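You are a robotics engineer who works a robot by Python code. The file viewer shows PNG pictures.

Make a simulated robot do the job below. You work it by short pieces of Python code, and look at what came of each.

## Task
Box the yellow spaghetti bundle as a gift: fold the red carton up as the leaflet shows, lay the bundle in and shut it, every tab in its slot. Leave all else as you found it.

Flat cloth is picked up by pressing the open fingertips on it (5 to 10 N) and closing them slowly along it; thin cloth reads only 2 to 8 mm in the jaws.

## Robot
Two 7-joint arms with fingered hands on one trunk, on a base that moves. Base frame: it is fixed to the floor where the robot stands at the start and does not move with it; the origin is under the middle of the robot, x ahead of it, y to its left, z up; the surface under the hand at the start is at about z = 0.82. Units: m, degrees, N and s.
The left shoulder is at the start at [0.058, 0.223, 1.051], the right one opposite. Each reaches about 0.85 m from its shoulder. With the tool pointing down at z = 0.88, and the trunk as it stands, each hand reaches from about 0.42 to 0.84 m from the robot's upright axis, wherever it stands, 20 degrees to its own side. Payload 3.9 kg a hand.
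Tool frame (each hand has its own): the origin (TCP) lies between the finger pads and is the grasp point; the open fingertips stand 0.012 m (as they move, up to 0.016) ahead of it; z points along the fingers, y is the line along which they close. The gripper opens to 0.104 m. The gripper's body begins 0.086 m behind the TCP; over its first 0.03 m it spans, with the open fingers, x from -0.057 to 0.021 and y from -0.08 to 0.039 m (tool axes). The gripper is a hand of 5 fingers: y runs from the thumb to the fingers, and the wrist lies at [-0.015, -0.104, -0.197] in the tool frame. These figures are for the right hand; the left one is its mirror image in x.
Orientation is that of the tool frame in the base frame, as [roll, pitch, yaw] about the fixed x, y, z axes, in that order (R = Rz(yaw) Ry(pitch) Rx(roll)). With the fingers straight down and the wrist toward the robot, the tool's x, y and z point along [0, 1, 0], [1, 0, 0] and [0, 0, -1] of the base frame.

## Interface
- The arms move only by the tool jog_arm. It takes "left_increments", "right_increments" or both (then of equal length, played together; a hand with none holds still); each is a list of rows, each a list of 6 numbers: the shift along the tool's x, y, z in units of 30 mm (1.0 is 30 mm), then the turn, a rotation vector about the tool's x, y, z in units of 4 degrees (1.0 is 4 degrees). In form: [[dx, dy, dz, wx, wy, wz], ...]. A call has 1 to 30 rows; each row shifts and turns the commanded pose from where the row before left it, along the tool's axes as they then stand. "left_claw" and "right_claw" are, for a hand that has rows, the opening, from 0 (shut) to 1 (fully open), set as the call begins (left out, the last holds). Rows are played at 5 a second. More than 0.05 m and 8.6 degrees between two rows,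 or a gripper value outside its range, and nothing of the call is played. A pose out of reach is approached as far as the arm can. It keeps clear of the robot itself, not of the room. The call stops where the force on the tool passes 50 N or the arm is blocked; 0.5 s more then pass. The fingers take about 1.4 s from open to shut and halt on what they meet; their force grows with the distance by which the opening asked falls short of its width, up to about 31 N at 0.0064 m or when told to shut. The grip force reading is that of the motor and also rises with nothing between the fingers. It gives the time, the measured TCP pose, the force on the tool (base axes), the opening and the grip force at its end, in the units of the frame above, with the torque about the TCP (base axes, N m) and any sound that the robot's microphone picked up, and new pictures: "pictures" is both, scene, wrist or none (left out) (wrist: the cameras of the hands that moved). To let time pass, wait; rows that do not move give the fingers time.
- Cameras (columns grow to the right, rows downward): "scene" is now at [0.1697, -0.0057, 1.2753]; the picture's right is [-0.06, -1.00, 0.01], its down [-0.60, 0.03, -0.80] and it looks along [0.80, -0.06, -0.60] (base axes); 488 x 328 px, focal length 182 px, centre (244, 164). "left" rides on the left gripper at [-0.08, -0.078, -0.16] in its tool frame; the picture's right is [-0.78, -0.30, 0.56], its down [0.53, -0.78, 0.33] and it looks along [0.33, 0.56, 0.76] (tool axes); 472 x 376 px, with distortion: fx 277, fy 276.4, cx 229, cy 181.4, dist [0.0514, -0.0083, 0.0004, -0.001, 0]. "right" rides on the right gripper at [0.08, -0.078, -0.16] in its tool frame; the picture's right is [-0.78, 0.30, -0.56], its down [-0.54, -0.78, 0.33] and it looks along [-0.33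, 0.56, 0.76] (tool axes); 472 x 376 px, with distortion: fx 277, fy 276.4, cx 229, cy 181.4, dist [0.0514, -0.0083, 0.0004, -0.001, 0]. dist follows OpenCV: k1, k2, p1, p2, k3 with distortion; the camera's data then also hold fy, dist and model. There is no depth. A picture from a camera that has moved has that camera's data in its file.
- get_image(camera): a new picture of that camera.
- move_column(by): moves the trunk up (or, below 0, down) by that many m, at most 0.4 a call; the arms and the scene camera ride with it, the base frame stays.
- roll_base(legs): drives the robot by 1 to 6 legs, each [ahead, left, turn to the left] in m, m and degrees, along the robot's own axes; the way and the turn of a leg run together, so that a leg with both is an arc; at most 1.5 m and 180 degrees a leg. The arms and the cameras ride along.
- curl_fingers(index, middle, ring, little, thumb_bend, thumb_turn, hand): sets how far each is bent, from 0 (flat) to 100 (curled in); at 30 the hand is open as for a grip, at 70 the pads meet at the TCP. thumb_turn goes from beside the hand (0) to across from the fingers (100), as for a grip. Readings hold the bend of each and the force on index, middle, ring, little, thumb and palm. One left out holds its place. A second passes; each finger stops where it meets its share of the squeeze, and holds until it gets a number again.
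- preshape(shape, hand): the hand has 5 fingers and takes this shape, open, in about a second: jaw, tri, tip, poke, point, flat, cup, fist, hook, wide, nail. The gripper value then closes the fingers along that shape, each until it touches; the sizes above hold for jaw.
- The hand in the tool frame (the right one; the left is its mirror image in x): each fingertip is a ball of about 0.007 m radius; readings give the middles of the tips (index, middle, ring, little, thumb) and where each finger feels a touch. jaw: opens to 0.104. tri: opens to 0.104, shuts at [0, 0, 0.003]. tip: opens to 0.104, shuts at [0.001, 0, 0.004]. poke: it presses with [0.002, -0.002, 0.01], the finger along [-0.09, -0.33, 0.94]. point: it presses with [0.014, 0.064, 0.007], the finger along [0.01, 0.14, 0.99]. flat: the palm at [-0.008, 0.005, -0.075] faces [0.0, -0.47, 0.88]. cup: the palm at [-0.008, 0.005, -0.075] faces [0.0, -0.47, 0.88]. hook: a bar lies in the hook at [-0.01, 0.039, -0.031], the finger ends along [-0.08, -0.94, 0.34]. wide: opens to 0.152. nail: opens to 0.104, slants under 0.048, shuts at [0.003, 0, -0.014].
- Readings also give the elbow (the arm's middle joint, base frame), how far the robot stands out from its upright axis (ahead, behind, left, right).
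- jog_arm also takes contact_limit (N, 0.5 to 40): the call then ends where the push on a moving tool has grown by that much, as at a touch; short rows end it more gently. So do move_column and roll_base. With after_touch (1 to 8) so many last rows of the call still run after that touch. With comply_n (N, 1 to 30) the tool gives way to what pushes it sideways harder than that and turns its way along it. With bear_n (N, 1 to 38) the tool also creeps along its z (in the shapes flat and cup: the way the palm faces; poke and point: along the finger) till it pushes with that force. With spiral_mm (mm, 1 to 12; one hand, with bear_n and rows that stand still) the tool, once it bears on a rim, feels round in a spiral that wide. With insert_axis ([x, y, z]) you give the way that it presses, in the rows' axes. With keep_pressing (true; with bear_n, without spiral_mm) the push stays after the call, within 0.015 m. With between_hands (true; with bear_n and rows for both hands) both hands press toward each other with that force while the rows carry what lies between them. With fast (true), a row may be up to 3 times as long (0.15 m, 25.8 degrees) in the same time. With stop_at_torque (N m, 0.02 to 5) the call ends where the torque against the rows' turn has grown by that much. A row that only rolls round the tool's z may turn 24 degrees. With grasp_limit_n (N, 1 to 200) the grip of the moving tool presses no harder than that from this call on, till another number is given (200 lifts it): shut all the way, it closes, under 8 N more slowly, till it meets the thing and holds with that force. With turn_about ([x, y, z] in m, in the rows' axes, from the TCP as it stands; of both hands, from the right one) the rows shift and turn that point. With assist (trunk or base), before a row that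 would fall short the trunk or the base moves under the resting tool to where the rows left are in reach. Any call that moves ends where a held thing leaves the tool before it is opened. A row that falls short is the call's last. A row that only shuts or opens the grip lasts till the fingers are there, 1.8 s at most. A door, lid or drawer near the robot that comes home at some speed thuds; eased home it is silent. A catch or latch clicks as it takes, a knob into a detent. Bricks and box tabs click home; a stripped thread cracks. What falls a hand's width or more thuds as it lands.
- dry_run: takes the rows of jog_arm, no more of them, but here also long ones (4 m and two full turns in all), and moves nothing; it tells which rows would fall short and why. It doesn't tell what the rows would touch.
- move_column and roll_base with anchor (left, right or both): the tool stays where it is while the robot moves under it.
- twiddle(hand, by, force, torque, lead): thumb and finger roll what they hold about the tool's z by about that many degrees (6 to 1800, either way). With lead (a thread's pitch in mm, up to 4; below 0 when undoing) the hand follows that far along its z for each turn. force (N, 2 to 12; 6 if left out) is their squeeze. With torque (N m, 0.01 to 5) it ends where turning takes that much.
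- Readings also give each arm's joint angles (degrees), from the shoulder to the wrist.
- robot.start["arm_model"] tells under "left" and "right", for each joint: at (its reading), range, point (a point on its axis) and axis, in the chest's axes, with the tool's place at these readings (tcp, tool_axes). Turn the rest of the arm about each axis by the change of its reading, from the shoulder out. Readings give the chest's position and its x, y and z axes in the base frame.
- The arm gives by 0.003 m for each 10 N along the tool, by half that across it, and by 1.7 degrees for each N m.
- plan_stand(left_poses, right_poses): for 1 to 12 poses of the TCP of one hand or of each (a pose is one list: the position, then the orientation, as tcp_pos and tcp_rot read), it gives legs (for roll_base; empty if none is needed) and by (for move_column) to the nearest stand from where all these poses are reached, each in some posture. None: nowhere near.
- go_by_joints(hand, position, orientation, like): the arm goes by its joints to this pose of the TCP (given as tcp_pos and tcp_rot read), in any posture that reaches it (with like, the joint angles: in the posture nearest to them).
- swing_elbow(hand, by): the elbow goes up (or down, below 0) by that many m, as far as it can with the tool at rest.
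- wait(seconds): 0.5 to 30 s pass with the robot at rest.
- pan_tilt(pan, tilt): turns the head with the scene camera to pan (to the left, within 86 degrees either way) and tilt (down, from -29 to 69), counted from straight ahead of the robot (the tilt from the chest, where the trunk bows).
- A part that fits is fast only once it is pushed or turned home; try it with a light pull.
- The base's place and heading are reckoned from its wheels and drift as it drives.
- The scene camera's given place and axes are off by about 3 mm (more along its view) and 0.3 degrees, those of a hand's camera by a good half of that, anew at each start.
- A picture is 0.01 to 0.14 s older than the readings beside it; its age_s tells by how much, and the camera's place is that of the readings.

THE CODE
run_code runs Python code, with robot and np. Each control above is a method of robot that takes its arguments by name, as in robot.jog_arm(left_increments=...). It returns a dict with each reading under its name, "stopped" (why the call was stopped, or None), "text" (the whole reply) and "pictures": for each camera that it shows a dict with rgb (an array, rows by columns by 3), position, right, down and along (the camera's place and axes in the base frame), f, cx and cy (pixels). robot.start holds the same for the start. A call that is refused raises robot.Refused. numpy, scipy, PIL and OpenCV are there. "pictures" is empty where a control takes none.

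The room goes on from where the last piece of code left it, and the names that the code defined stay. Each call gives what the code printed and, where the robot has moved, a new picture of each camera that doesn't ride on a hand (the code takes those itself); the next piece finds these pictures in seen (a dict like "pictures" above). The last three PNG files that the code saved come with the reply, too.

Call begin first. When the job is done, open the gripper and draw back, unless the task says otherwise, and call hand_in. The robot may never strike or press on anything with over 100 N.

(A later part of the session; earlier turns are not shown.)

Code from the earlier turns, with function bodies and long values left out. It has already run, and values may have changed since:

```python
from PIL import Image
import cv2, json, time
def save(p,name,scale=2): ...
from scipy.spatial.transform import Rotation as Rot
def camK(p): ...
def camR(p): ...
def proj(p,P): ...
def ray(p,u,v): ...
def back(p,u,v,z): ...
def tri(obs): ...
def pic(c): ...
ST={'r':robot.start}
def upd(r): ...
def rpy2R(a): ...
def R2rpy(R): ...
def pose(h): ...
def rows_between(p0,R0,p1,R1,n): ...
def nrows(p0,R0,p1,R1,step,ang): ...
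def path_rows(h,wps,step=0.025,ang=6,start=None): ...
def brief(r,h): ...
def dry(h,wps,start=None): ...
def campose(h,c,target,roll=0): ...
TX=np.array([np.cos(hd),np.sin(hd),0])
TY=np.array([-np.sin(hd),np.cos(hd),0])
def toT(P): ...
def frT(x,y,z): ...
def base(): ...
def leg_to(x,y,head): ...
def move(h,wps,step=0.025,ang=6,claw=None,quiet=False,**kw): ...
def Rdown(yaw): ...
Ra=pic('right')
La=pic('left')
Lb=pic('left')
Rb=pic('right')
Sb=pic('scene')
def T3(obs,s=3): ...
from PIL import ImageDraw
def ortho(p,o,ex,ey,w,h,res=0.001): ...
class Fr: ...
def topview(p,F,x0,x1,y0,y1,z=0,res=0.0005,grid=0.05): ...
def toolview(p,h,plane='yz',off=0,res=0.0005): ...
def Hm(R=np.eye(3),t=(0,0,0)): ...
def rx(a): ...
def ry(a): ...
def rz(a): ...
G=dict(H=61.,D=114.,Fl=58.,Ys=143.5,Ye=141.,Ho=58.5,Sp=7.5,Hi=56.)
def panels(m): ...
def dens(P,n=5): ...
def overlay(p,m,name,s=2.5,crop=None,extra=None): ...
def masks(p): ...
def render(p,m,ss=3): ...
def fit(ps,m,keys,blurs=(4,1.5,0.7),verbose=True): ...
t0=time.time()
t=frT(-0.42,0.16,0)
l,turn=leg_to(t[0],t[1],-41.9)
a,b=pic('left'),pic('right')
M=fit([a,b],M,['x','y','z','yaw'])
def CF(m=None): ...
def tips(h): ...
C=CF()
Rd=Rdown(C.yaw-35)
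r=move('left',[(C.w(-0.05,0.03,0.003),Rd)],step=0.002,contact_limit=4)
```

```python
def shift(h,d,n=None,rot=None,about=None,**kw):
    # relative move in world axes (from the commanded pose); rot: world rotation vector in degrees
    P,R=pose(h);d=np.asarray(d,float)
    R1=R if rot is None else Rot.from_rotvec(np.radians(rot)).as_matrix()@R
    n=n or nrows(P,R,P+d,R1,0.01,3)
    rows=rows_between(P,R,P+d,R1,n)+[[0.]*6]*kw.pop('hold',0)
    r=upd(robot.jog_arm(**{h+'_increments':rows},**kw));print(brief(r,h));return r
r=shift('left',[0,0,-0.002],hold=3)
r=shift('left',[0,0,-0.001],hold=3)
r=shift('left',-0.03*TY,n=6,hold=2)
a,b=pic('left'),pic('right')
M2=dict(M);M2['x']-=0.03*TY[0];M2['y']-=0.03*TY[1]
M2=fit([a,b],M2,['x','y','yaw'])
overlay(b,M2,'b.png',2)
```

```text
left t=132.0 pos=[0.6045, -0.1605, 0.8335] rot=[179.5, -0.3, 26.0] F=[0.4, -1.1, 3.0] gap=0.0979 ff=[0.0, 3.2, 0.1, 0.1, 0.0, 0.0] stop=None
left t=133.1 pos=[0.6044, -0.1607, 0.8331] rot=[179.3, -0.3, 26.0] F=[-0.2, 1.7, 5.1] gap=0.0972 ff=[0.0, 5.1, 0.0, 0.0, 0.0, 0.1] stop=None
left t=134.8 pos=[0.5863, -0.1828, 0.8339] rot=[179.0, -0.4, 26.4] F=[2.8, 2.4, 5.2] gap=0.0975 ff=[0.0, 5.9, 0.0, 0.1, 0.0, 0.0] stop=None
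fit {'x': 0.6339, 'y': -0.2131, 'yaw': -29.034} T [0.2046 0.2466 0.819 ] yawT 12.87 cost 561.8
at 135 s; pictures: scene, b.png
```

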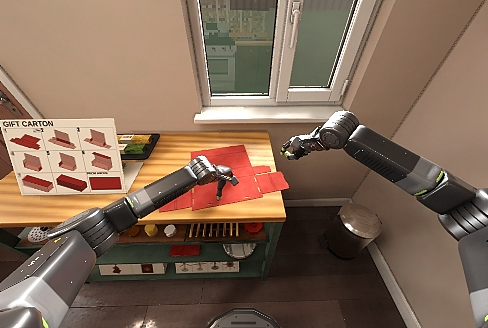

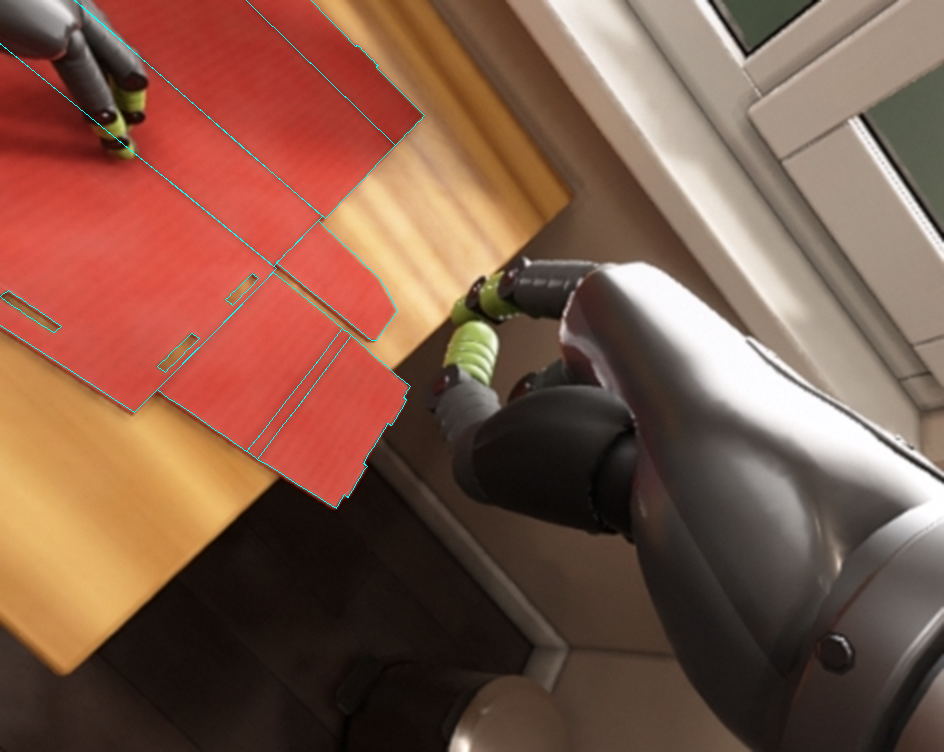

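```python
r=shift('left',[0,0,0.03])
upd(robot.curl_fingers(index=16,middle=10,ring=16,little=10,thumb_bend=50,thumb_turn=0,hand='left'));upd(robot.wait(seconds=0.7))
print(np.array(ST['r']['left_fingertips'])*1000)
M['z']=0.8205;C=CF()
Rd=Rdown(C.yaw-30)@rx(-10)
def tcp_for(P,R,off): return np.asarray(P)-R@np.asarray(off)
off=np.array(ST['r']['left_fingertips'])[1]
r=move('left',[(tcp_for(C.w(-0.03,0.02,0.04),Rd,off),Rd),(tcp_for(C.w(-0.03,0.02,0.022),Rd,off),Rd)])
print(C.l(tips('left'))*1000)
```

```text
left t=138.2 pos=[0.5842, -0.1829, 0.8606] rot=[179.9, -0.3, 25.9] F=[0.3, -0.1, 0.6] gap=0.0976 ff=[0.0, 0.0, 0.1, 0.0, 0.0, 0.1] stop=None
[[ -9.7  77.1  -5.8]
 [ 10.4  93.4  -6.7]
 [ 29.7  78.5  -8.1]
 [ 49.   70.7 -30.3]
 [-56.  -37.7  -9.1]]
left t=141.8 pos=[0.5613, -0.1061, 0.8194] rot=[170.0, 0.2, 31.5] F=[-0.1, 0.5, -0.2] gap=0.1209 ff=[0.0, 0.0, 0.0, 0.0, 0.1, 0.0] stop=None
[[ -52.9985   11.8251   18.0339]
 [ -29.2604   21.5058   21.6805]
 [ -32.7446   45.6448   20.4045]
 [ -31.8895   68.9074   40.1745]
 [-187.7664   18.0535   10.4256]]
at 142 s; pictures: scene
```

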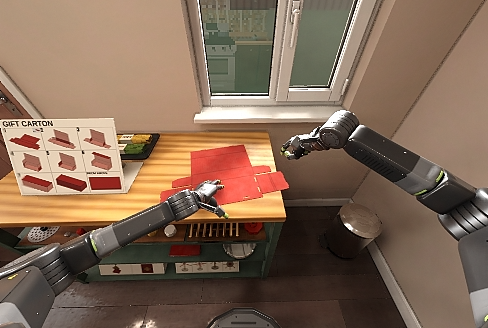

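```python
r=shift('left',[0,0,0.02])
print(r['left_bend'])
for i in range(2):
    r=upd(robot.curl_fingers(thumb_bend=70,thumb_turn=0,hand='left'));print(r['left_bend'],np.array(r['left_fingertips'][4])*1000)
print(C.l(tips('left'))*1000)
```

```text
left t=142.7 pos=[0.5613, -0.1065, 0.8384] rot=[170.0, 0.1, 31.5] F=[0.0, -1.1, 0.3] gap=0.1221 ff=[0.1, 0.0, 0.0, 0.1, 0.0, 0.0] stop=None
[16.0, 10.0, 16.0, 9.0, 33.0, 53.0]
[16.0, 10.0, 16.0, 8.0, 78.0, 19.0] [-88.4  11.2 -52.5]
[16.0, 10.0, 16.0, 8.0, 34.0, 24.0] [-90.2   8.9 -51.5]
[[ -52.7629   11.1353   37.0171]
 [ -29.028    20.8105   40.6988]
 [ -32.5112   44.9514   39.4565]
 [ -32.0246   68.2683   59.506 ]
 [-157.7337  -21.9101   70.3204]]
at 145 s; pictures: scene
```

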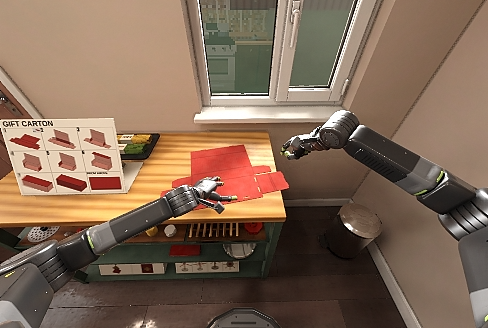

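```python
r=shift('left',[0,0,-0.02])
r=shift('left',[0,0,-0.014],n=7,contact_limit=3)
print(r.get('left_touch'),C.l(tips('left'))[:3]*1000)
r=shift('left',[0,0,-0.004],n=2,hold=2)
print(r.get('left_touch'),C.l(tips('left'))[:3]*1000)
r=shift('left',-0.025*TY,n=6,hold=0)
print(r.get('left_touch'),C.l(tips('left'))[:3]*1000)
b=pic('right')
M2=fit([b],M,['x','y','yaw'],blurs=(8,4,1.5,0.7))
overlay(b,M2,'b.png',2)
```

```text
left t=146.0 pos=[0.5618, -0.1074, 0.8184] rot=[170.0, 0.2, 31.4] F=[-0.3, -0.2, -0.2] gap=0.1011 ff=[0.0, 0.0, 0.0, 0.1, 0.0, 0.1] stop=None
left t=147.9 pos=[0.5621, -0.1062, 0.806] rot=[169.9, 0.1, 31.5] F=[0.0, 1.1, 1.8] gap=0.1031 ff=[0.0, 0.2, 1.3, 0.0, 0.0, 0.1] stop=None
[None, None, [0.0294, 0.0781, -0.0022], None, None] [[-47.8954  11.9328  10.1148]
 [-28.5665  21.7915   8.4572]
 [-31.4235  46.6133   7.7322]]
left t=149.3 pos=[0.5605, -0.1086, 0.8043] rot=[169.1, -0.1, 31.4] F=[0.8, -0.4, 4.6] gap=0.1024 ff=[1.9, 0.6, 2.3, 0.1, 0.0, 0.0] stop=None
[[-0.0088, 0.0798, -0.0037], [0.0121, 0.0909, -0.0017], [0.0304, 0.0776, -0.0039], None, None] [[-50.5166   8.2023   7.7074]
 [-29.51    20.0752   8.9099]
 [-31.9943  43.6847   7.1989]]
left t=151.0 pos=[0.5471, -0.1261, 0.8053] rot=[168.7, 0.3, 31.8] F=[2.2, 2.2, 7.2] gap=0.0987 ff=[7.4, 0.1, 0.2, 0.0, 0.1, 0.0] stop=None
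[[-0.0127, 0.0761, -0.0017], None, None, None, None] [[-57.4166 -13.04     7.8314]
 [-32.5724  -0.902   10.4554]
 [-35.2169  22.6723   8.5133]]
fit {'x': 0.6216, 'y': -0.2215, 'yaw': -28.3354} T [0.201  0.2321 0.8205] yawT 13.56 cost 41.4
at 151 s; pictures: scene, b.png
```

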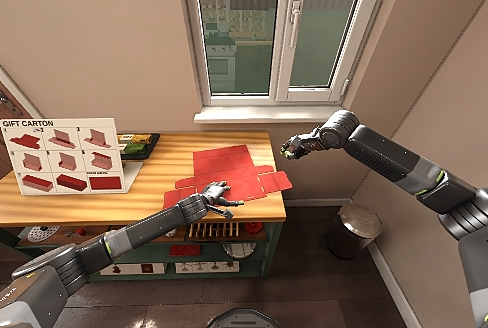

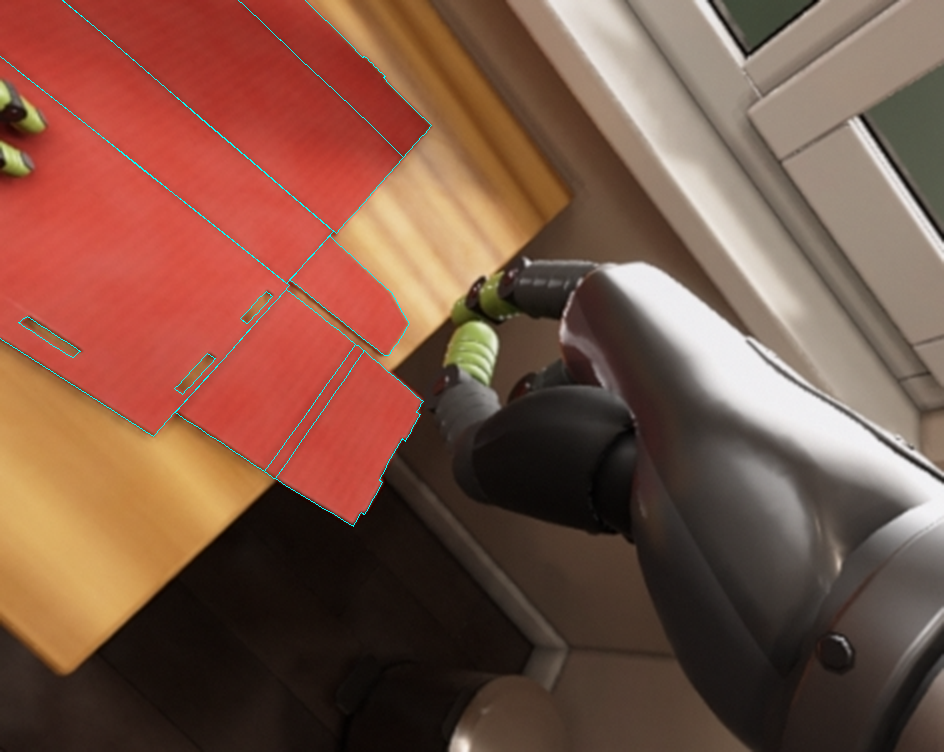

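```python
def arc(h,d,ang,about,n,axis=(0,0,1),**kw):
    # turn by ang about the world axis through 'about' while that point shifts by d
    P,R=pose(h);about=np.asarray(about,float);d=np.asarray(d,float);ax=np.asarray(axis,float);wps=[]
    for i in range(1,n+1):
        Q=Rot.from_rotvec(ax*np.radians(ang)*i/n).as_matrix();wps.append((about+d*i/n+Q@(P-about),Q@R))
    rows=path_rows(h,wps,0.045,8)+[[0.]*6]*kw.pop('hold',0)
    r=upd(robot.jog_arm(**{h+'_increments':rows},**kw));print(brief(r,h));return r
r=arc('left',-0.06*TY,-10,tips('left')[:3].mean(0),12)
b=pic('right')
M2['x']-=0.06*TY[0];M2['y']-=0.06*TY[1];M2['yaw']-=5
M=fit([b],M2,['x','y','yaw'],blurs=(8,4,1.5,0.7))
overlay(b,M,'b.png',2)
```

```text
left t=154.0 pos=[0.5179, -0.1633, 0.8064] rot=[168.7, 0.1, 21.7] F=[2.3, -0.9, 8.0] gap=0.1037 ff=[2.4, 1.1, 4.3, 0.0, 0.0, 0.0] stop=None
fit {'x': 0.607, 'y': -0.2367, 'yaw': -27.0996} T [0.2003 0.211  0.8205] yawT 14.8 cost 48.5
at 154 s; pictures: scene, b.png
```

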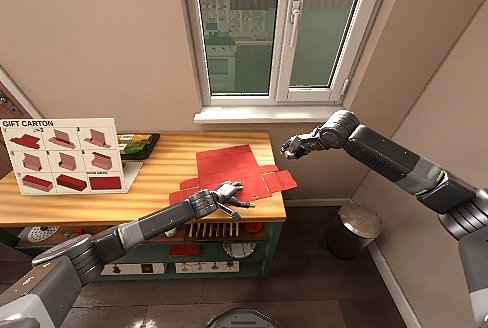

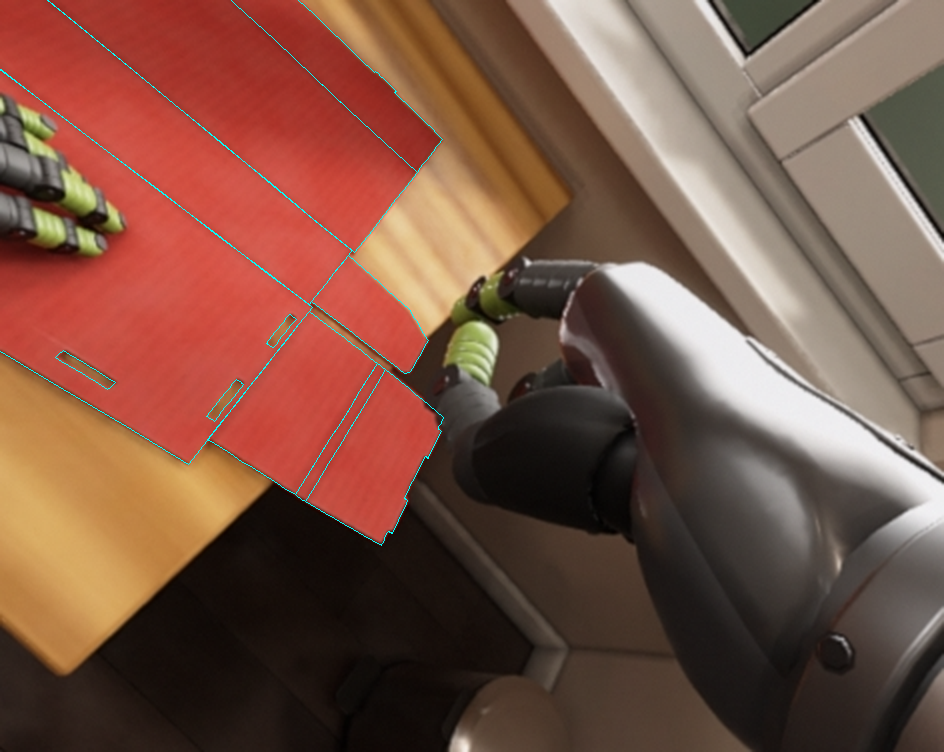

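```python
r=shift('left',[0,0,0.06])
C=CF()
def Rt(y,z,F=None):
    # tool orientation from tool y and z given in the carton frame
    F=F or C;z=np.asarray(z,float);z=z/np.linalg.norm(z);y=np.asarray(y,float);y=y-z*(y@z);y/=np.linalg.norm(y)
    return F.R@np.array([np.cross(y,z),y,z]).T
for yawoff in (0,-15,-30):
    Rh=rz(yawoff)@Rt([0,0,-1],[0,1,0])
    print(yawoff,dry('right',[(C.w(-0.058,-0.33,0.12),Rh),(C.w(-0.058,-0.33,0.0),Rh),(C.w(-0.058,-0.245,0.0),Rh),(C.w(-0.058,-0.245,0.0)-0.12*TY,Rh)]))
print(toT(C.w(-0.058,-0.245,0.0)-0.12*TY+Rh@[-0.015,-0.104,-0.197]))
Pc=upd(robot.pan_tilt(pan=-45,tilt=35))['pictures']['scene'];save(Pc,'c.png',2)
upd(robot.pan_tilt(pan=0,tilt=42));
```

```text
left t=155.6 pos=[0.5155, -0.1634, 0.8612] rot=[170.1, 0.1, 21.3] F=[0.0, -0.8, 0.3] gap=0.1016 ff=[0.0, 0.0, 0.0, 0.0, 0.0, 0.0] stop=None
0 right hand would fall short: row 3, 4, 5, 6, 7, 8, 9, 10 (row 3: the arm is stretched; short by 0.008 m and 6.0 degrees; the last pose is in reach with the trunk moved by -0.25 m; with assist the robot looks for a place from which the rows are in reach)
right fingertips at the last pose, as now bent (base frame): [[0.377, -0.525, 0.758], [0.331, -0.565, 0.828], [0.314, -0.563, 0.83], [0.301, -0.561, 0.831], [0.369, -0.551, 0.791]]
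-15 right hand would fall short: row 4, 5, 6, 7, 8, 9, 10, 11 (row 4: the arm is stretched; short by 0.004 m and 3.0 degrees; the last pose is in reach with the trunk moved by -0.25 m; with assist the robot looks for a place from which the rows are in reach)
right fingertips at the last pose, as now bent (base frame): [[0.375, -0.528, 0.758], [0.32, -0.555, 0.828], [0.304, -0.548, 0.83], [0.292, -0.543, 0.831], [0.36, -0.55, 0.791]]
-30 right hand would fall short: row 6, 7, 8, 9, 10, 11 (row 6: the arm is stretched; short by 0.018 m and 15.0 degrees; the last pose is in reach with the trunk moved by -0.2 m; with assist the robot looks for a place from which the rows are in reach)
right fingertips at the last pose, as now bent (base frame): [[0.372, -0.53, 0.758], [0.312, -0.542, 0.828], [0.298, -0.531, 0.83], [0.288, -0.524, 0.831], [0.352, -0.548, 0.791]]
[ 0.1407 -0.3468  0.9245]
at 159 s; pictures: scene, c.png
```

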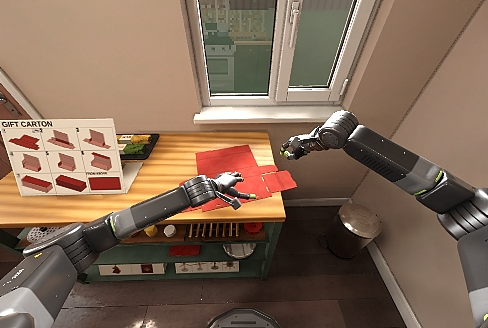

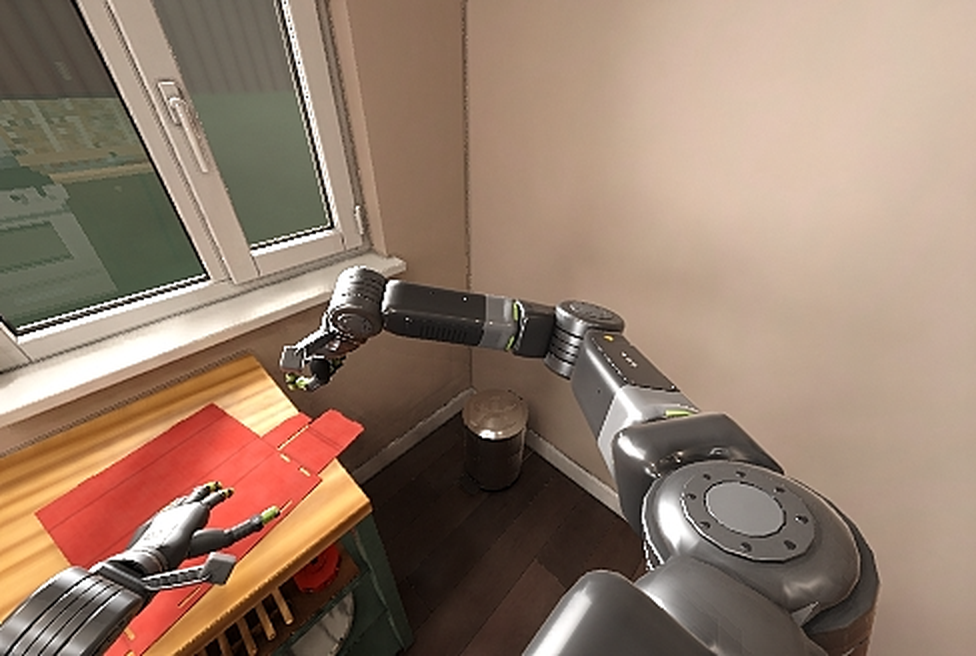

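```python
print('corner',toT(back(Pc,470/2,387/2,0.1)),'skirting',toT(back(Pc,617/2,492/2,0.1)),toT(back(Pc,617/2,515/2,0.0)))
AM=robot.start['arm_model']
def fk(h,q):
    m=AM[h];Mx=np.eye(4);pts=[];axs=[]
    for i in range(7):
        p=np.array(m['point'][i]);a=np.array(m['axis'][i]);a=a/np.linalg.norm(a)
        pts.append(Mx[:3,:3]@p+Mx[:3,3]);axs.append(Mx[:3,:3]@a)
        Q=Rot.from_rotvec(a*np.radians(q[i]-m['at'][i])).as_matrix();Mx=Mx@Hm(Q,p-Q@p)
    return Mx[:3,:3]@np.array(m['tcp'])+Mx[:3,3],Mx[:3,:3]@np.array(m['tool_axes']).T,np.array(pts),np.array(axs)
def chest():
    r=ST['r'];return np.array(r['chest position']),np.array(r['chest axes']).T
for h in ('left','right'):
    p,R,pts,axs=fk(h,ST['r'][h+'_joint angles']);cp,cR=chest()
    print(cp+cR@p,pose(h)[0],R2rpy(cR@R),ST['r'][h+'_tcp_rot'],cp+cR@pts[3],ST['r'][h+'_elbow'])
    print('wrist pts in tool',(pts[4:]-p)@R,'axis7',axs[6]@R, 'len',np.linalg.norm(pts[3]-pts[1]),np.linalg.norm(pts[5]-pts[3]))
def ik(h,P,R,q0=None,ch=None,it=80):
    cp,cR=ch or chest();P=cR.T@(P-cp);R=cR.T@R
    q=np.array(ST['r'][h+'_joint angles'] if q0 is None else q0,float);rg=np.array(AM[h]['range'])
    for k in range(it):
        p,Rq,pts,axs=fk(h,q)
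        e=np.r_[P-p,0.25*Rot.from_matrix(R@Rq.T).as_rotvec()]
        J=np.vstack([np.cross(axs,p-pts).T,0.25*axs.T])
        Ji=J.T@np.linalg.inv(J@J.T+1e-4*np.eye(6))
        u=(q-rg.mean(1))/(rg[:,1]-rg[:,0])*2
        dq=Ji@e+(np.eye(7)-Ji@J)@(-0.15*u**5)*(k<it-15)
        q=np.clip(q+np.clip(np.degrees(dq),-10,10),rg[:,0]+1,rg[:,1]-1)
    p,Rq,pts,axs=fk(h,q)
    err=np.linalg.norm(np.r_[P-p,0.25*Rot.from_matrix(R@Rq.T).as_rotvec()])
    return q,err,cp+cR@pts[3],np.min(np.minimum(q-rg[:,0],rg[:,1]-q))
def chest_at(X,Y,yawT,low=True):
    Q=rz(-41.9+yawT);t=frT(X,Y,0)
    if low: return t+Q@[0.02,0,1.056],Q@ry(9.67)
    return t+Q@[-0.022,0,1.209],Q@ry(1.1)
print(ik('right',C.w(-0.058,-0.245,0.0)-0.12*TY,Rt([0,0,-1],[0,1,0]),ch=chest_at(-0.38,0.0,0)))
```

```text
corner [ 0.6411 -0.7949  0.1   ] skirting [-0.1761 -0.8182  0.1   ] [-0.2109 -0.7991  0.    ]
[ 0.5153 -0.1631  0.8621] [ 0.5154 -0.1635  0.8612] [170.       0.1822  21.3097] [170.1, 0.4, 21.2] [0.54   0.267  1.0251] [0.5401, 0.2668, 1.0258]
wrist pts in tool [[ 0.1353 -0.2706 -0.2103]
 [ 0.015  -0.1044 -0.1973]
 [ 0.015  -0.0713 -0.1534]] axis7 [ 0.     -0.6017 -0.7986] len 0.32826041247812643 0.3030098476355735
[ 0.3994 -0.3614  0.9901] [ 0.4003 -0.3614  0.9894] [-179.9467    0.018    68.1158] [-179.9, 0.1, 68.1] [ 0.0001 -0.3538  1.1293] [-0.0024, -0.3517, 1.1296]
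wrist pts in tool [[-0.1125 -0.2804 -0.1545]
 [-0.015  -0.1045 -0.1973]
 [-0.015  -0.0714 -0.1534]] axis7 [-0.0001  0.6018  0.7987] len 0.3282092151766986 0.30300752512914714
(array([ 73.4571,  31.7106, -53.2668,  47.2297, 111.9231, -95.3509,  86.2088]), np.float64(2.266100968870761e-16), array([ 0.0182, -0.5047,  0.9342]), np.float64(19.64905376468107))
at 159 s; pictures: none, as the robot has not moved
```

```python
PTIP=np.array([0.014,0.0635,0.0])
def hookpose(F,th,s=0.075,y=-0.131,yawoff=-12,off=0.009):
    a=np.radians(th);Rh=rz(yawoff)@Rt([0,0,-1],[0,1,0],F)
    return tcp_for(F.w(s*np.cos(a)+off*np.sin(a),y,s*np.sin(a)-off*np.cos(a)),Rh,PTIP),Rh
def holdpose(F,x=-0.105,y=-0.02,yaw=-20,tilt=20):
    Rh=Rdown(F.yaw+yaw)@rx(-tilt)
    return tcp_for(F.w(x,y,0.008),Rh,[-0.001,0,0.003]),Rh
for X,Y,yw in ((-0.35,0.06,0),(-0.35,0.0,10),(-0.35,0.06,10),(-0.35,-0.05,15)):
    ch=chest_at(X,Y,yw);F=Fr(frT(0.19,0.10,0.821),-41.9+10);print('stand',X,Y,yw)
    for n,h,(P,R) in [('pinch0','right',(C.w(-0.058,-0.245,0.0),rz(-10)@Rt([0,0,-1],[0,1,0]))),('pinch1','right',(F.w(-0.058,-0.245,0.0),rz(-10)@Rt([0,0,-1],[0,1,0],F))),('h0','right',hookpose(F,-10)),('h60','right',hookpose(F,60)),('h130','right',hookpose(F,130)),('hold','left',holdpose(F))]:
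        q,e,el,mg=ik(h,P,R,ch=ch);print('  ',n,q.round(0),round(e,4),toT(el).round(2),round(mg))
```

```text
stand -0.35 0.06 0
   pinch0 [ 61.  37. -46.  76. 106. -80. 109.] 0.0 [-0.07 -0.35  0.89] 35
   pinch1 [ 52.  51. -38.  81. 112. -82. 104.] 0.0 [-0.14 -0.41  0.9 ] 33
   h0 [ 69.  29. -45.  67. 102. -79. 115.] 0.0 [-0.03 -0.31  0.91] 36
   h60 [ 77.  37. -50.  78. 109. -78. 125.] 0.0 [-0.04 -0.35  0.96] 37
   h130 [ 72.  51. -52. 101. 114. -71. 133.] 0.0 [-0.09 -0.41  0.96] 39
   hold [  53.   18.  -64.  133.   -0. -103.   59.] 0.0 [-0.07  0.37  0.83] 11
stand -0.35 0.0 10
   pinch0 [ 52.  45. -39.  88. 103. -73. 118.] 0.0 [-0.05 -0.4   0.88] 42
   pinch1 [ 35.  60. -24.  95. 111. -73. 112.] 0.0 [-0.12 -0.47  0.9 ] 42
   h0 [ 62.  39. -41.  80.  99. -73. 125.] 0.0 [-0.01 -0.36  0.9 ] 42
   h60 [ 72.  46. -47.  90. 107. -72. 135.] 0.0 [-0.   -0.4   0.95] 37
   h130 [ 69.  61. -51. 111. 111. -62. 142.] 0.0 [-0.05 -0.46  0.97] 30
   hold [ 63.  24. -71. 132.  10. -92.  64.] 0.0 [-0.11  0.39  0.87] 12
stand -0.35 0.06 10
   pinch0 [ 49.  51. -35.  86. 108. -77. 111.] 0.0 [-0.06 -0.37  0.89] 38
   pinch1 [ 30.  63. -17.  89. 115. -79. 104.] 0.0 [-0.13 -0.42  0.91] 36
   h0 [ 60.  45. -39.  79. 105. -76. 119.] 0.0 [-0.02 -0.34  0.91] 39
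   h60 [ 69.  53. -45.  88. 112. -75. 128.] 0.0 [-0.03 -0.37  0.96] 40
   h130 [ 61.  68. -42. 109. 117. -67. 133.] 0.0 [-0.09 -0.42  0.98] 35
   hold [ 63.  12. -74. 125.   6. -97.  65.] 0.0 [-0.08  0.39  0.86] 18
stand -0.35 -0.05 15
   pinch0 [ 48.  46. -37.  93. 100. -69. 124.] 0.0 [-0.02 -0.43  0.88] 46
   pinch1 [ 29.  63. -22. 102. 110. -65. 117.] 0.0 [-0.09 -0.51  0.91] 42
   h0 [ 59.  40. -38.  85.  95. -70. 131.] 0.0 [ 0.01 -0.39  0.89] 41
   h60 [ 70.  48. -46.  94. 103. -68. 142.] 0.0 [ 0.02 -0.42  0.95] 30
   h130 [ 69.  61. -51. 115. 105. -58. 151.] 0.0 [-0.02 -0.48  0.97] 21
   hold [ 64.  29. -69. 131.  16. -83.  60.] 0.0 [-0.15  0.38  0.88] 13
at 159 s; pictures: none, as the robot has not moved
```

```python
upd(robot.preshape(shape='poke',hand='left'))
r=move('left',[(frT(0.12,0.33,1.06),Rdown(-41.9-25))])
r=move('right',[(frT(0.10,-0.04,1.07),Rdown(-41.9+20))])
r=upd(robot.move_column(by=-0.08));print(r['chest position'],r['stands out'],r['stopped'])
t=frT(-0.355,0.07,0)
l,turn=leg_to(t[0],t[1],-41.9+5)
r=upd(robot.roll_base(legs=[[0,l[1],0],[l[0],0,0],[0,0,turn]],contact_limit=10));print(r['stopped'],base(),toT([*base()[:2],0]))
print(toT(r['left_elbow']),toT(r['right_elbow']),toT(r['left_tcp_pos']),toT(r['right_tcp_pos']))
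upd(robot.pan_tilt(pan=0,tilt=45))
a,b=pic('left'),pic('right')
M=fit([a,b],M,['x','y','yaw'],blurs=(8,4,1.5,0.7))
for q in (a,b): fit([q],M,['x','y','yaw'])
overlay(b,M,'b.png',2)
```

```text
left t=163.4 pos=[0.6274, -0.0936, 1.0595] rot=[179.6, 0.1, 22.9] F=[0.7, -0.2, -0.2] gap=0.0 ff=[0.1, 0.0, 0.1, 0.0, 0.1, 0.0] stop=None
right t=164.7 pos=[0.3639, -0.3571, 1.0713] rot=[-179.9, 0.2, 68.1] F=[0.1, 1.0, 0.1] gap=0.0959 ff=[0.1, 0.0, 0.0, 0.0, 0.0, 0.0] stop=None
[0.1055, 0.1434, 1.1291] [0.591, 0.396, 0.498, 0.526] None
None [  0.1027   0.0283 -36.9   ] [-0.352   0.0715  0.    ]
[-0.1144  0.5086  1.0217] [-0.0601 -0.3492  1.0318] [0.1709 0.2875 0.9794] [ 0.1841 -0.0834  0.9892]
fit {'x': 0.6072, 'y': -0.2382, 'yaw': -27.2774} T [0.2015 0.21   0.8205] yawT 14.62 cost 512.4
fit {'x': 0.6077, 'y': -0.2379, 'yaw': -27.1371} T [0.2017 0.2106 0.8205] yawT 14.76 cost 472.8
fit {'x': 0.6065, 'y': -0.2381, 'yaw': -27.2543} T [0.2008 0.2096 0.8205] yawT 14.65 cost 27.3
at 172 s; pictures: scene, b.png
```

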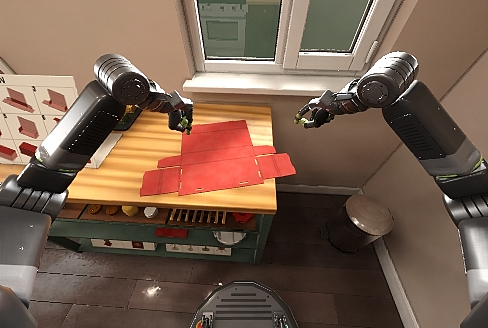

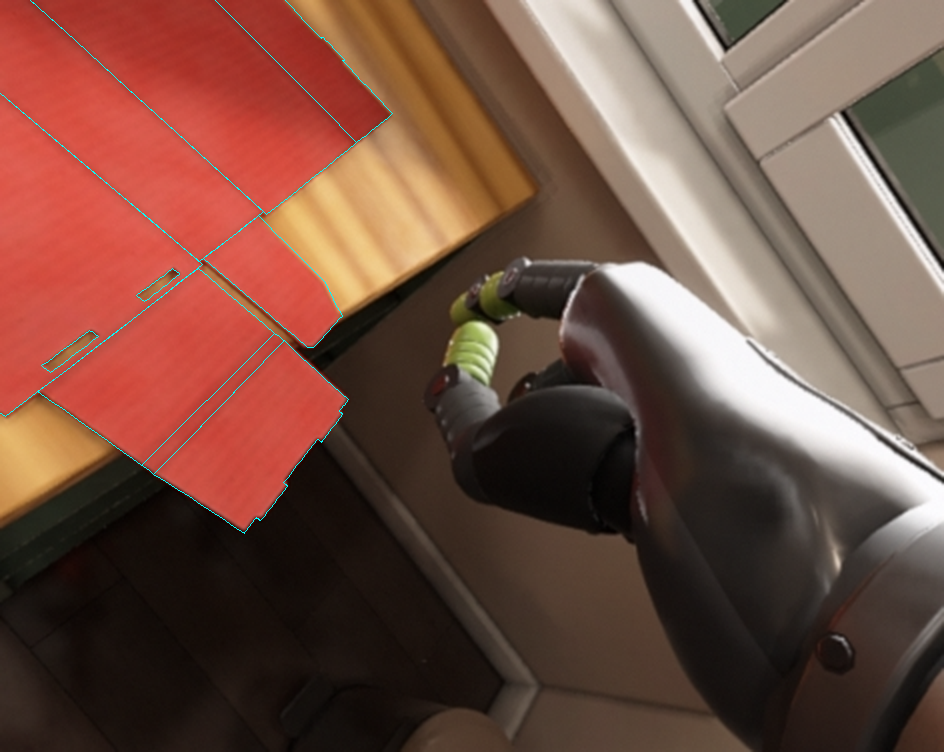

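```python
M['z']=0.821;C=CF()
upd(robot.preshape(shape='tri',hand='right'))
Rh=rz(-10)@Rt([0,0,-1],[0,1,0])
wps=[(C.w(-0.058,-0.33,0.12),Rh),(C.w(-0.058,-0.31,0.0),Rh)]
print(dry('right',wps+[(C.w(-0.058,-0.248,0.0),Rh),(C.w(-0.058,-0.248,0.0)-0.11*TY-0.02*TX,Rh)]))
r=move('right',wps,claw=0.4)
print(toT(r['right_elbow']),r['right_joint angles']);print(C.l(tips('right'))*1000)
b=pic('right');overlay(b,M,'b.png',2)
```

```text
every row is in reach
right fingertips at the last pose, as now bent (base frame): [[0.362, -0.504, 0.764], [0.349, -0.492, 0.767], [0.299, -0.532, 0.83], [0.286, -0.528, 0.831], [0.356, -0.499, 0.88]]
right t=179.4 pos=[0.4128, -0.4866, 0.8197] rot=[-89.9, 0.0, -37.2] F=[-0.3, -0.8, -0.1] gap=0.041 ff=[0.0, 0.0, 0.0, 0.0, 0.0, 0.0] stop=None
[-0.0788 -0.3035  0.9374] [48.4, 33.1, -24.2, 53.8, 93.1, -92.7, 89.5]
[[ -49.1111 -307.5634  -29.1932]
 [ -67.2358 -304.3928  -29.1932]
 [ -92.7797 -359.8822    5.7038]
 [-104.6075 -364.8202    6.9918]
 [ -58.294  -306.6671   27.8057]]
at 179 s; pictures: scene, b.png
```

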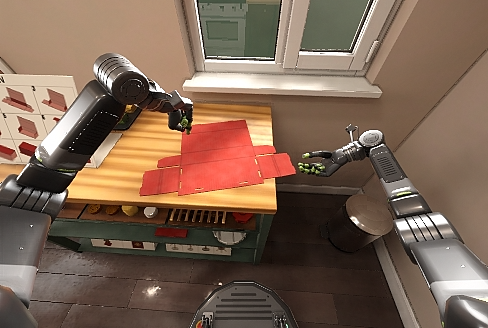

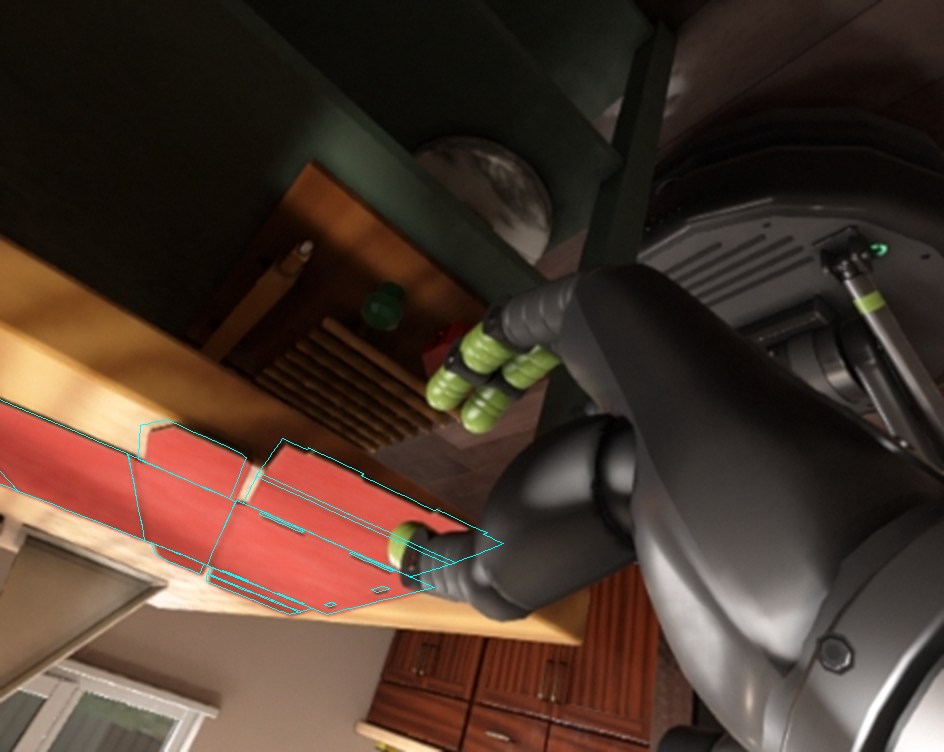

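```python
r=move('right',[(C.w(-0.058,-0.250,0.001),Rh)],step=0.012)
r=upd(robot.jog_arm(right_increments=[[0]*6]*2,right_claw=0.0,grasp_limit_n=10));print(brief(r,'right'),r['right_gripper_force'])
r=upd(robot.wait(seconds=0.6));print(brief(r,'right'));print(C.l(tips('right'))*1000)
P0=pose('right')[0]
# wanted: origin at T(0.19,0.108), yaw 8 deg
Ft=Fr(frT(0.19,0.108,0.821),-41.9+8)
P1=Ft.w(C.l(P0));print(toT(P0),toT(P1))
r=arc('right',P1-P0,Ft.yaw-C.yaw,P0,16,contact_limit=8)
M2=dict(M,x=Ft.o[0],y=Ft.o[1],yaw=Ft.yaw)
a,s=pic('left'),pic('scene')
M2=fit([a,s],M2,['x','y','yaw'],blurs=(6,3,1.5,0.7))
overlay(s,M2,'s.png',4,crop=(130,80,400,250))
```

```text
right t=181.0 pos=[0.4413, -0.4332, 0.8243] rot=[-90.1, 0.1, -37.3] F=[0.4, 0.4, -0.7] gap=0.041 ff=[0.0, 0.0, 0.1, 0.0, 0.1, 0.0] stop=None
right t=183.1 pos=[0.4414, -0.4332, 0.8244] rot=[-90.1, 0.1, -37.1] F=[-0.7, -0.5, 0.1] gap=0.0001 ff=[5.3, 4.9, 0.0, 0.1, 9.8, 0.1] stop=None 10.2
right t=183.7 pos=[0.4414, -0.4333, 0.8245] rot=[-90.1, 0.1, -37.2] F=[-1.2, -0.8, -1.5] gap=0.0001 ff=[7.5, 3.7, 0.0, 0.0, 10.9, 0.0] stop=None
[[ -48.2228 -245.9022    0.0754]
 [ -66.7037 -244.1913    0.5103]
 [ -93.5131 -307.6019   11.0544]
 [-104.7287 -310.2071   11.6808]
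 [ -57.6553 -246.564    13.0954]]
[ 0.2083 -0.0459  0.8245] [ 0.1673 -0.147   0.8245]
right t=189.4 pos=[0.3441, -0.482, 0.8254] rot=[-90.2, 0.4, -43.8] F=[0.0, 0.1, -0.3] gap=0.0001 ff=[8.6, 3.8, 0.0, 0.0, 12.1, 0.0] stop=None
fit {'x': 0.5318, 'y': -0.3065, 'yaw': -33.5033} T [0.1909 0.1089 0.821 ] yawT 8.4 cost 508.3
at 189 s; pictures: scene, s.png
```

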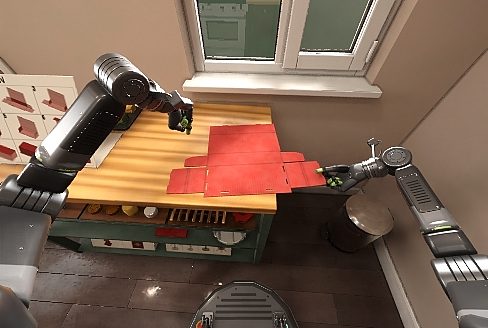

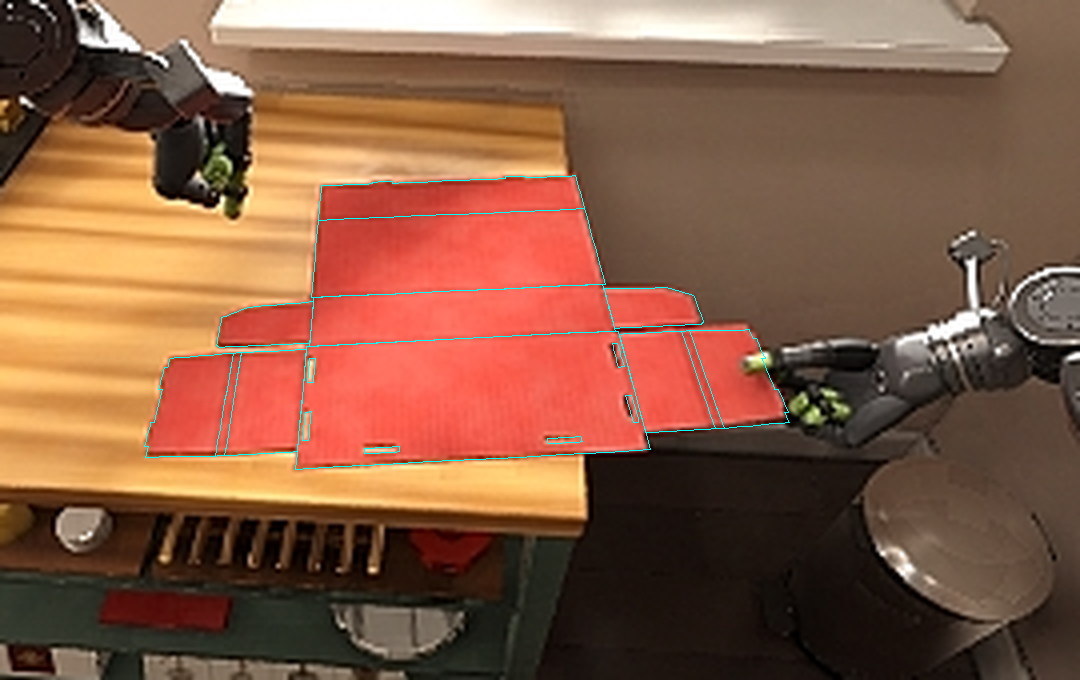

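```python
M=M2;C=CF()
print(np.array(ST['r']['left_fingertips'])*1000)
P,R=holdpose(C,x=-0.103,y=-0.02,yaw=-35,tilt=15)
wps=[(P+[0,0,0.10],R),(P+[0,0,0.012],R)]
print(dry('left',wps+[(P,R)]));q,e,el,mg=ik('left',P,R);print(q,e,toT(el))
r=move('left',wps[:1]);print(toT(r['left_elbow']),r['left_joint angles'])
```

```text
[[ -2.3   0.9   3.1]
 [  9.3  -2.9 -47.3]
 [ 24.6  -6.9 -55. ]
 [ 37.9  -9.9 -61.5]
 [ -5.5  -3.6 -41.2]]
every row is in reach
left fingertips at the last pose, as now bent (base frame): [[0.434, -0.266, 0.829], [0.438, -0.247, 0.877], [0.451, -0.235, 0.883], [0.461, -0.228, 0.888], [0.424, -0.253, 0.87]]
[ 50.074   24.7875 -68.0795 118.5443  15.3651 -71.6953  48.9797] 2.0466681858901115e-16 [-0.1275  0.4351  0.9167]
left t=192.6 pos=[0.4369, -0.264, 0.9319] rot=[164.9, 0.0, 21.4] F=[-0.6, 0.9, 0.0] gap=0.0 ff=[0.0, 0.0, 0.1, 0.1, 0.0, 0.0] stop=None
[-0.0939  0.4174  0.9462] [57.3, 20.6, -57.7, 124.3, 26.5, -86.4, 44.8]
at 193 s; pictures: scene
```

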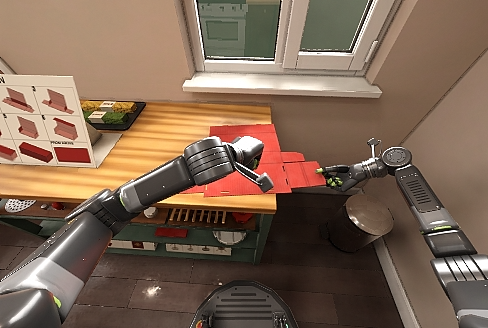

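```python
def press(h,force=10,depth=0.02):
    r=shift(h,[0,0,-depth],n=int(depth/0.002),contact_limit=3)
    for i in range(5):
        f=r[h+'_force'][2]
        if f>force-1.5: break
        r=shift(h,[0,0,-min(0.003,max(0.001,(force-f)*0.0004))],n=1,hold=2)
    return r
r=move('left',wps[1:])
r=press('left',11)
print(C.l(tips('left'))[0]*1000,r.get('left_touch'),toT(r['left_elbow']))
r=upd(robot.jog_arm(right_increments=[[0]*6]*3,right_claw=0.3));print(brief(r,'right'))
r=shift('right',-0.07*C.R[:,1]);print(brief(r,'left'))
upd(robot.preshape(shape='point',hand='right'));upd(robot.wait(seconds=0.6))
print(np.array(ST['r']['right_fingertips'])*1000)
Ph,Rh=hookpose(C,0,y=-0.133,off=0.016,yawoff=-10)
wps=[(C.w(-0.04,-0.33,0.15),Rh),(Ph+C.R@[0.02,-0.06,0.10],Rh),(Ph+C.R@[0.01,-0.035,0.0],Rh)]
print(dry('right',wps+[(Ph,Rh)]+[hookpose(C,t,yawoff=-10) for t in (30,60,90,120)]))
```

```text
left t=193.8 pos=[0.4349, -0.2641, 0.8426] rot=[165.0, 0.0, 21.5] F=[0.6, -0.3, -0.3] gap=0.0 ff=[0.0, 0.0, 0.1, 0.1, 0.0, 0.0] stop=None
left t=196.0 pos=[0.4342, -0.2645, 0.8328] rot=[165.0, 0.0, 21.5] F=[0.3, -0.1, 0.7] gap=0.0 ff=[1.0, 0.1, 0.0, 0.0, 0.1, 0.1] stop=stopped in row 8 (left hand): the force on the tool changed by as much as was asked; the commanded pose now lies on the row's line, as far along as the tool got
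left t=196.7 pos=[0.4342, -0.2645, 0.8326] rot=[164.7, 0.1, 21.4] F=[-0.2, 0.0, 5.0] gap=0.0 ff=[5.4, 0.1, 0.0, 0.1, 0.0, 0.0] stop=None
left t=197.4 pos=[0.4342, -0.2646, 0.8325] rot=[164.6, 0.1, 21.5] F=[0.6, 0.1, 8.3] gap=0.0 ff=[9.0, 0.1, 0.1, 0.0, 0.0, 0.0] stop=None
left t=198.1 pos=[0.4342, -0.2647, 0.8325] rot=[164.5, 0.1, 21.5] F=[0.3, 0.9, 10.4] gap=0.0 ff=[10.6, 0.1, 0.0, 0.0, 0.0, 0.0] stop=None
[-105.0216  -21.8261    8.5011] [[-0.0054, 0.0038, 0.0112], None, None, None, None] [-0.1389  0.429   0.9001]
right t=200.1 pos=[0.3439, -0.4816, 0.8247] rot=[-90.1, 0.2, -43.9] F=[0.0, -0.2, 0.1] gap=0.0295 ff=[0.0, 0.1, 0.0, 0.1, 0.0, 0.1] stop=None
right t=202.4 pos=[0.3048, -0.5413, 0.8245] rot=[-90.1, 0.1, -43.8] F=[-0.6, -0.8, 0.4] gap=0.0295 ff=[0.0, 0.1, 0.0, 0.0, 0.1, 0.0] stop=None
left t=202.4 pos=[0.4352, -0.2658, 0.8328] rot=[164.6, 0.1, 21.4] F=[1.3, 1.7, 10.7] gap=0.0 ff=[9.9, 0.0, 0.0, 0.0, 0.1, 0.0] stop=None
[[ 13.6  62.9  -0.4]
 [-10.3  -7.  -56.7]
 [-24.8  -9.3 -63.6]
 [-37.6  -9.  -66. ]
 [ 17.7  31.6 -26.7]]
every row is in reach
right fingertips at the last pose, as now bent (base frame): [[0.434, -0.399, 0.891], [0.377, -0.424, 0.961], [0.362, -0.418, 0.964], [0.351, -0.413, 0.964], [0.418, -0.422, 0.923]]
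at 205 s; pictures: scene
```

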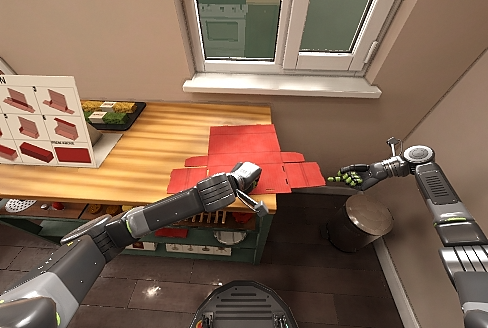

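```python
Ph,Rh=hookpose(C,0,s=0.08,y=-0.132,off=0.0135,yawoff=-10)
wps=[(C.w(-0.04,-0.33,0.13),Rh),(Ph+C.R@[0.02,-0.06,0.08],Rh),(Ph+C.R@[0.005,-0.03,0.02],Rh)]
r=move('right',wps)
r=move('right',[(Ph+C.R@[0.002,-0.028,0.0],Rh)],step=0.005,contact_limit=3)
print(C.l(tips('right'))*1000,toT(r['right_elbow']))
b=pic('right');a=pic('left')
M2=fit([b],M,['x','y','yaw'])
edge=np.array([frT(x,0.0003+0.0228*(x-0.021),0.82) for x in np.linspace(0.02,0.58,15)])
overlay(b,M,'b.png',2.5,extra=edge);overlay(a,M,'a.png',2,extra=tips('right'))
```

```text
right t=208.5 pos=[0.5028, -0.4791, 0.8906] rot=[-90.1, -0.2, -43.5] F=[-0.8, 0.2, -0.3] gap=0.0958 ff=[0.0, 0.0, 0.0, 0.0, 0.0, 0.0] stop=None
right t=210.7 pos=[0.5008, -0.4762, 0.8706] rot=[-90.1, 0.4, -43.5] F=[0.6, 0.8, 0.3] gap=0.0958 ff=[0.0, 0.0, 0.1, 0.0, 0.0, 0.1] stop=None
[[  80.6869 -161.4202  -13.3926]
 [  47.8796 -212.6813   56.7707]
 [  32.4189 -216.9583   59.1839]
 [  19.3948 -217.1001   58.9775]
 [  80.3841 -188.0167   17.9238]] [-0.0407 -0.2578  0.9594]
fit {'x': 0.5252, 'y': -0.2956, 'yaw': -34.959} T [0.1787 0.1125 0.821 ] yawT 6.94 cost 267.2
at 211 s; pictures: scene, b.png, a.png
```

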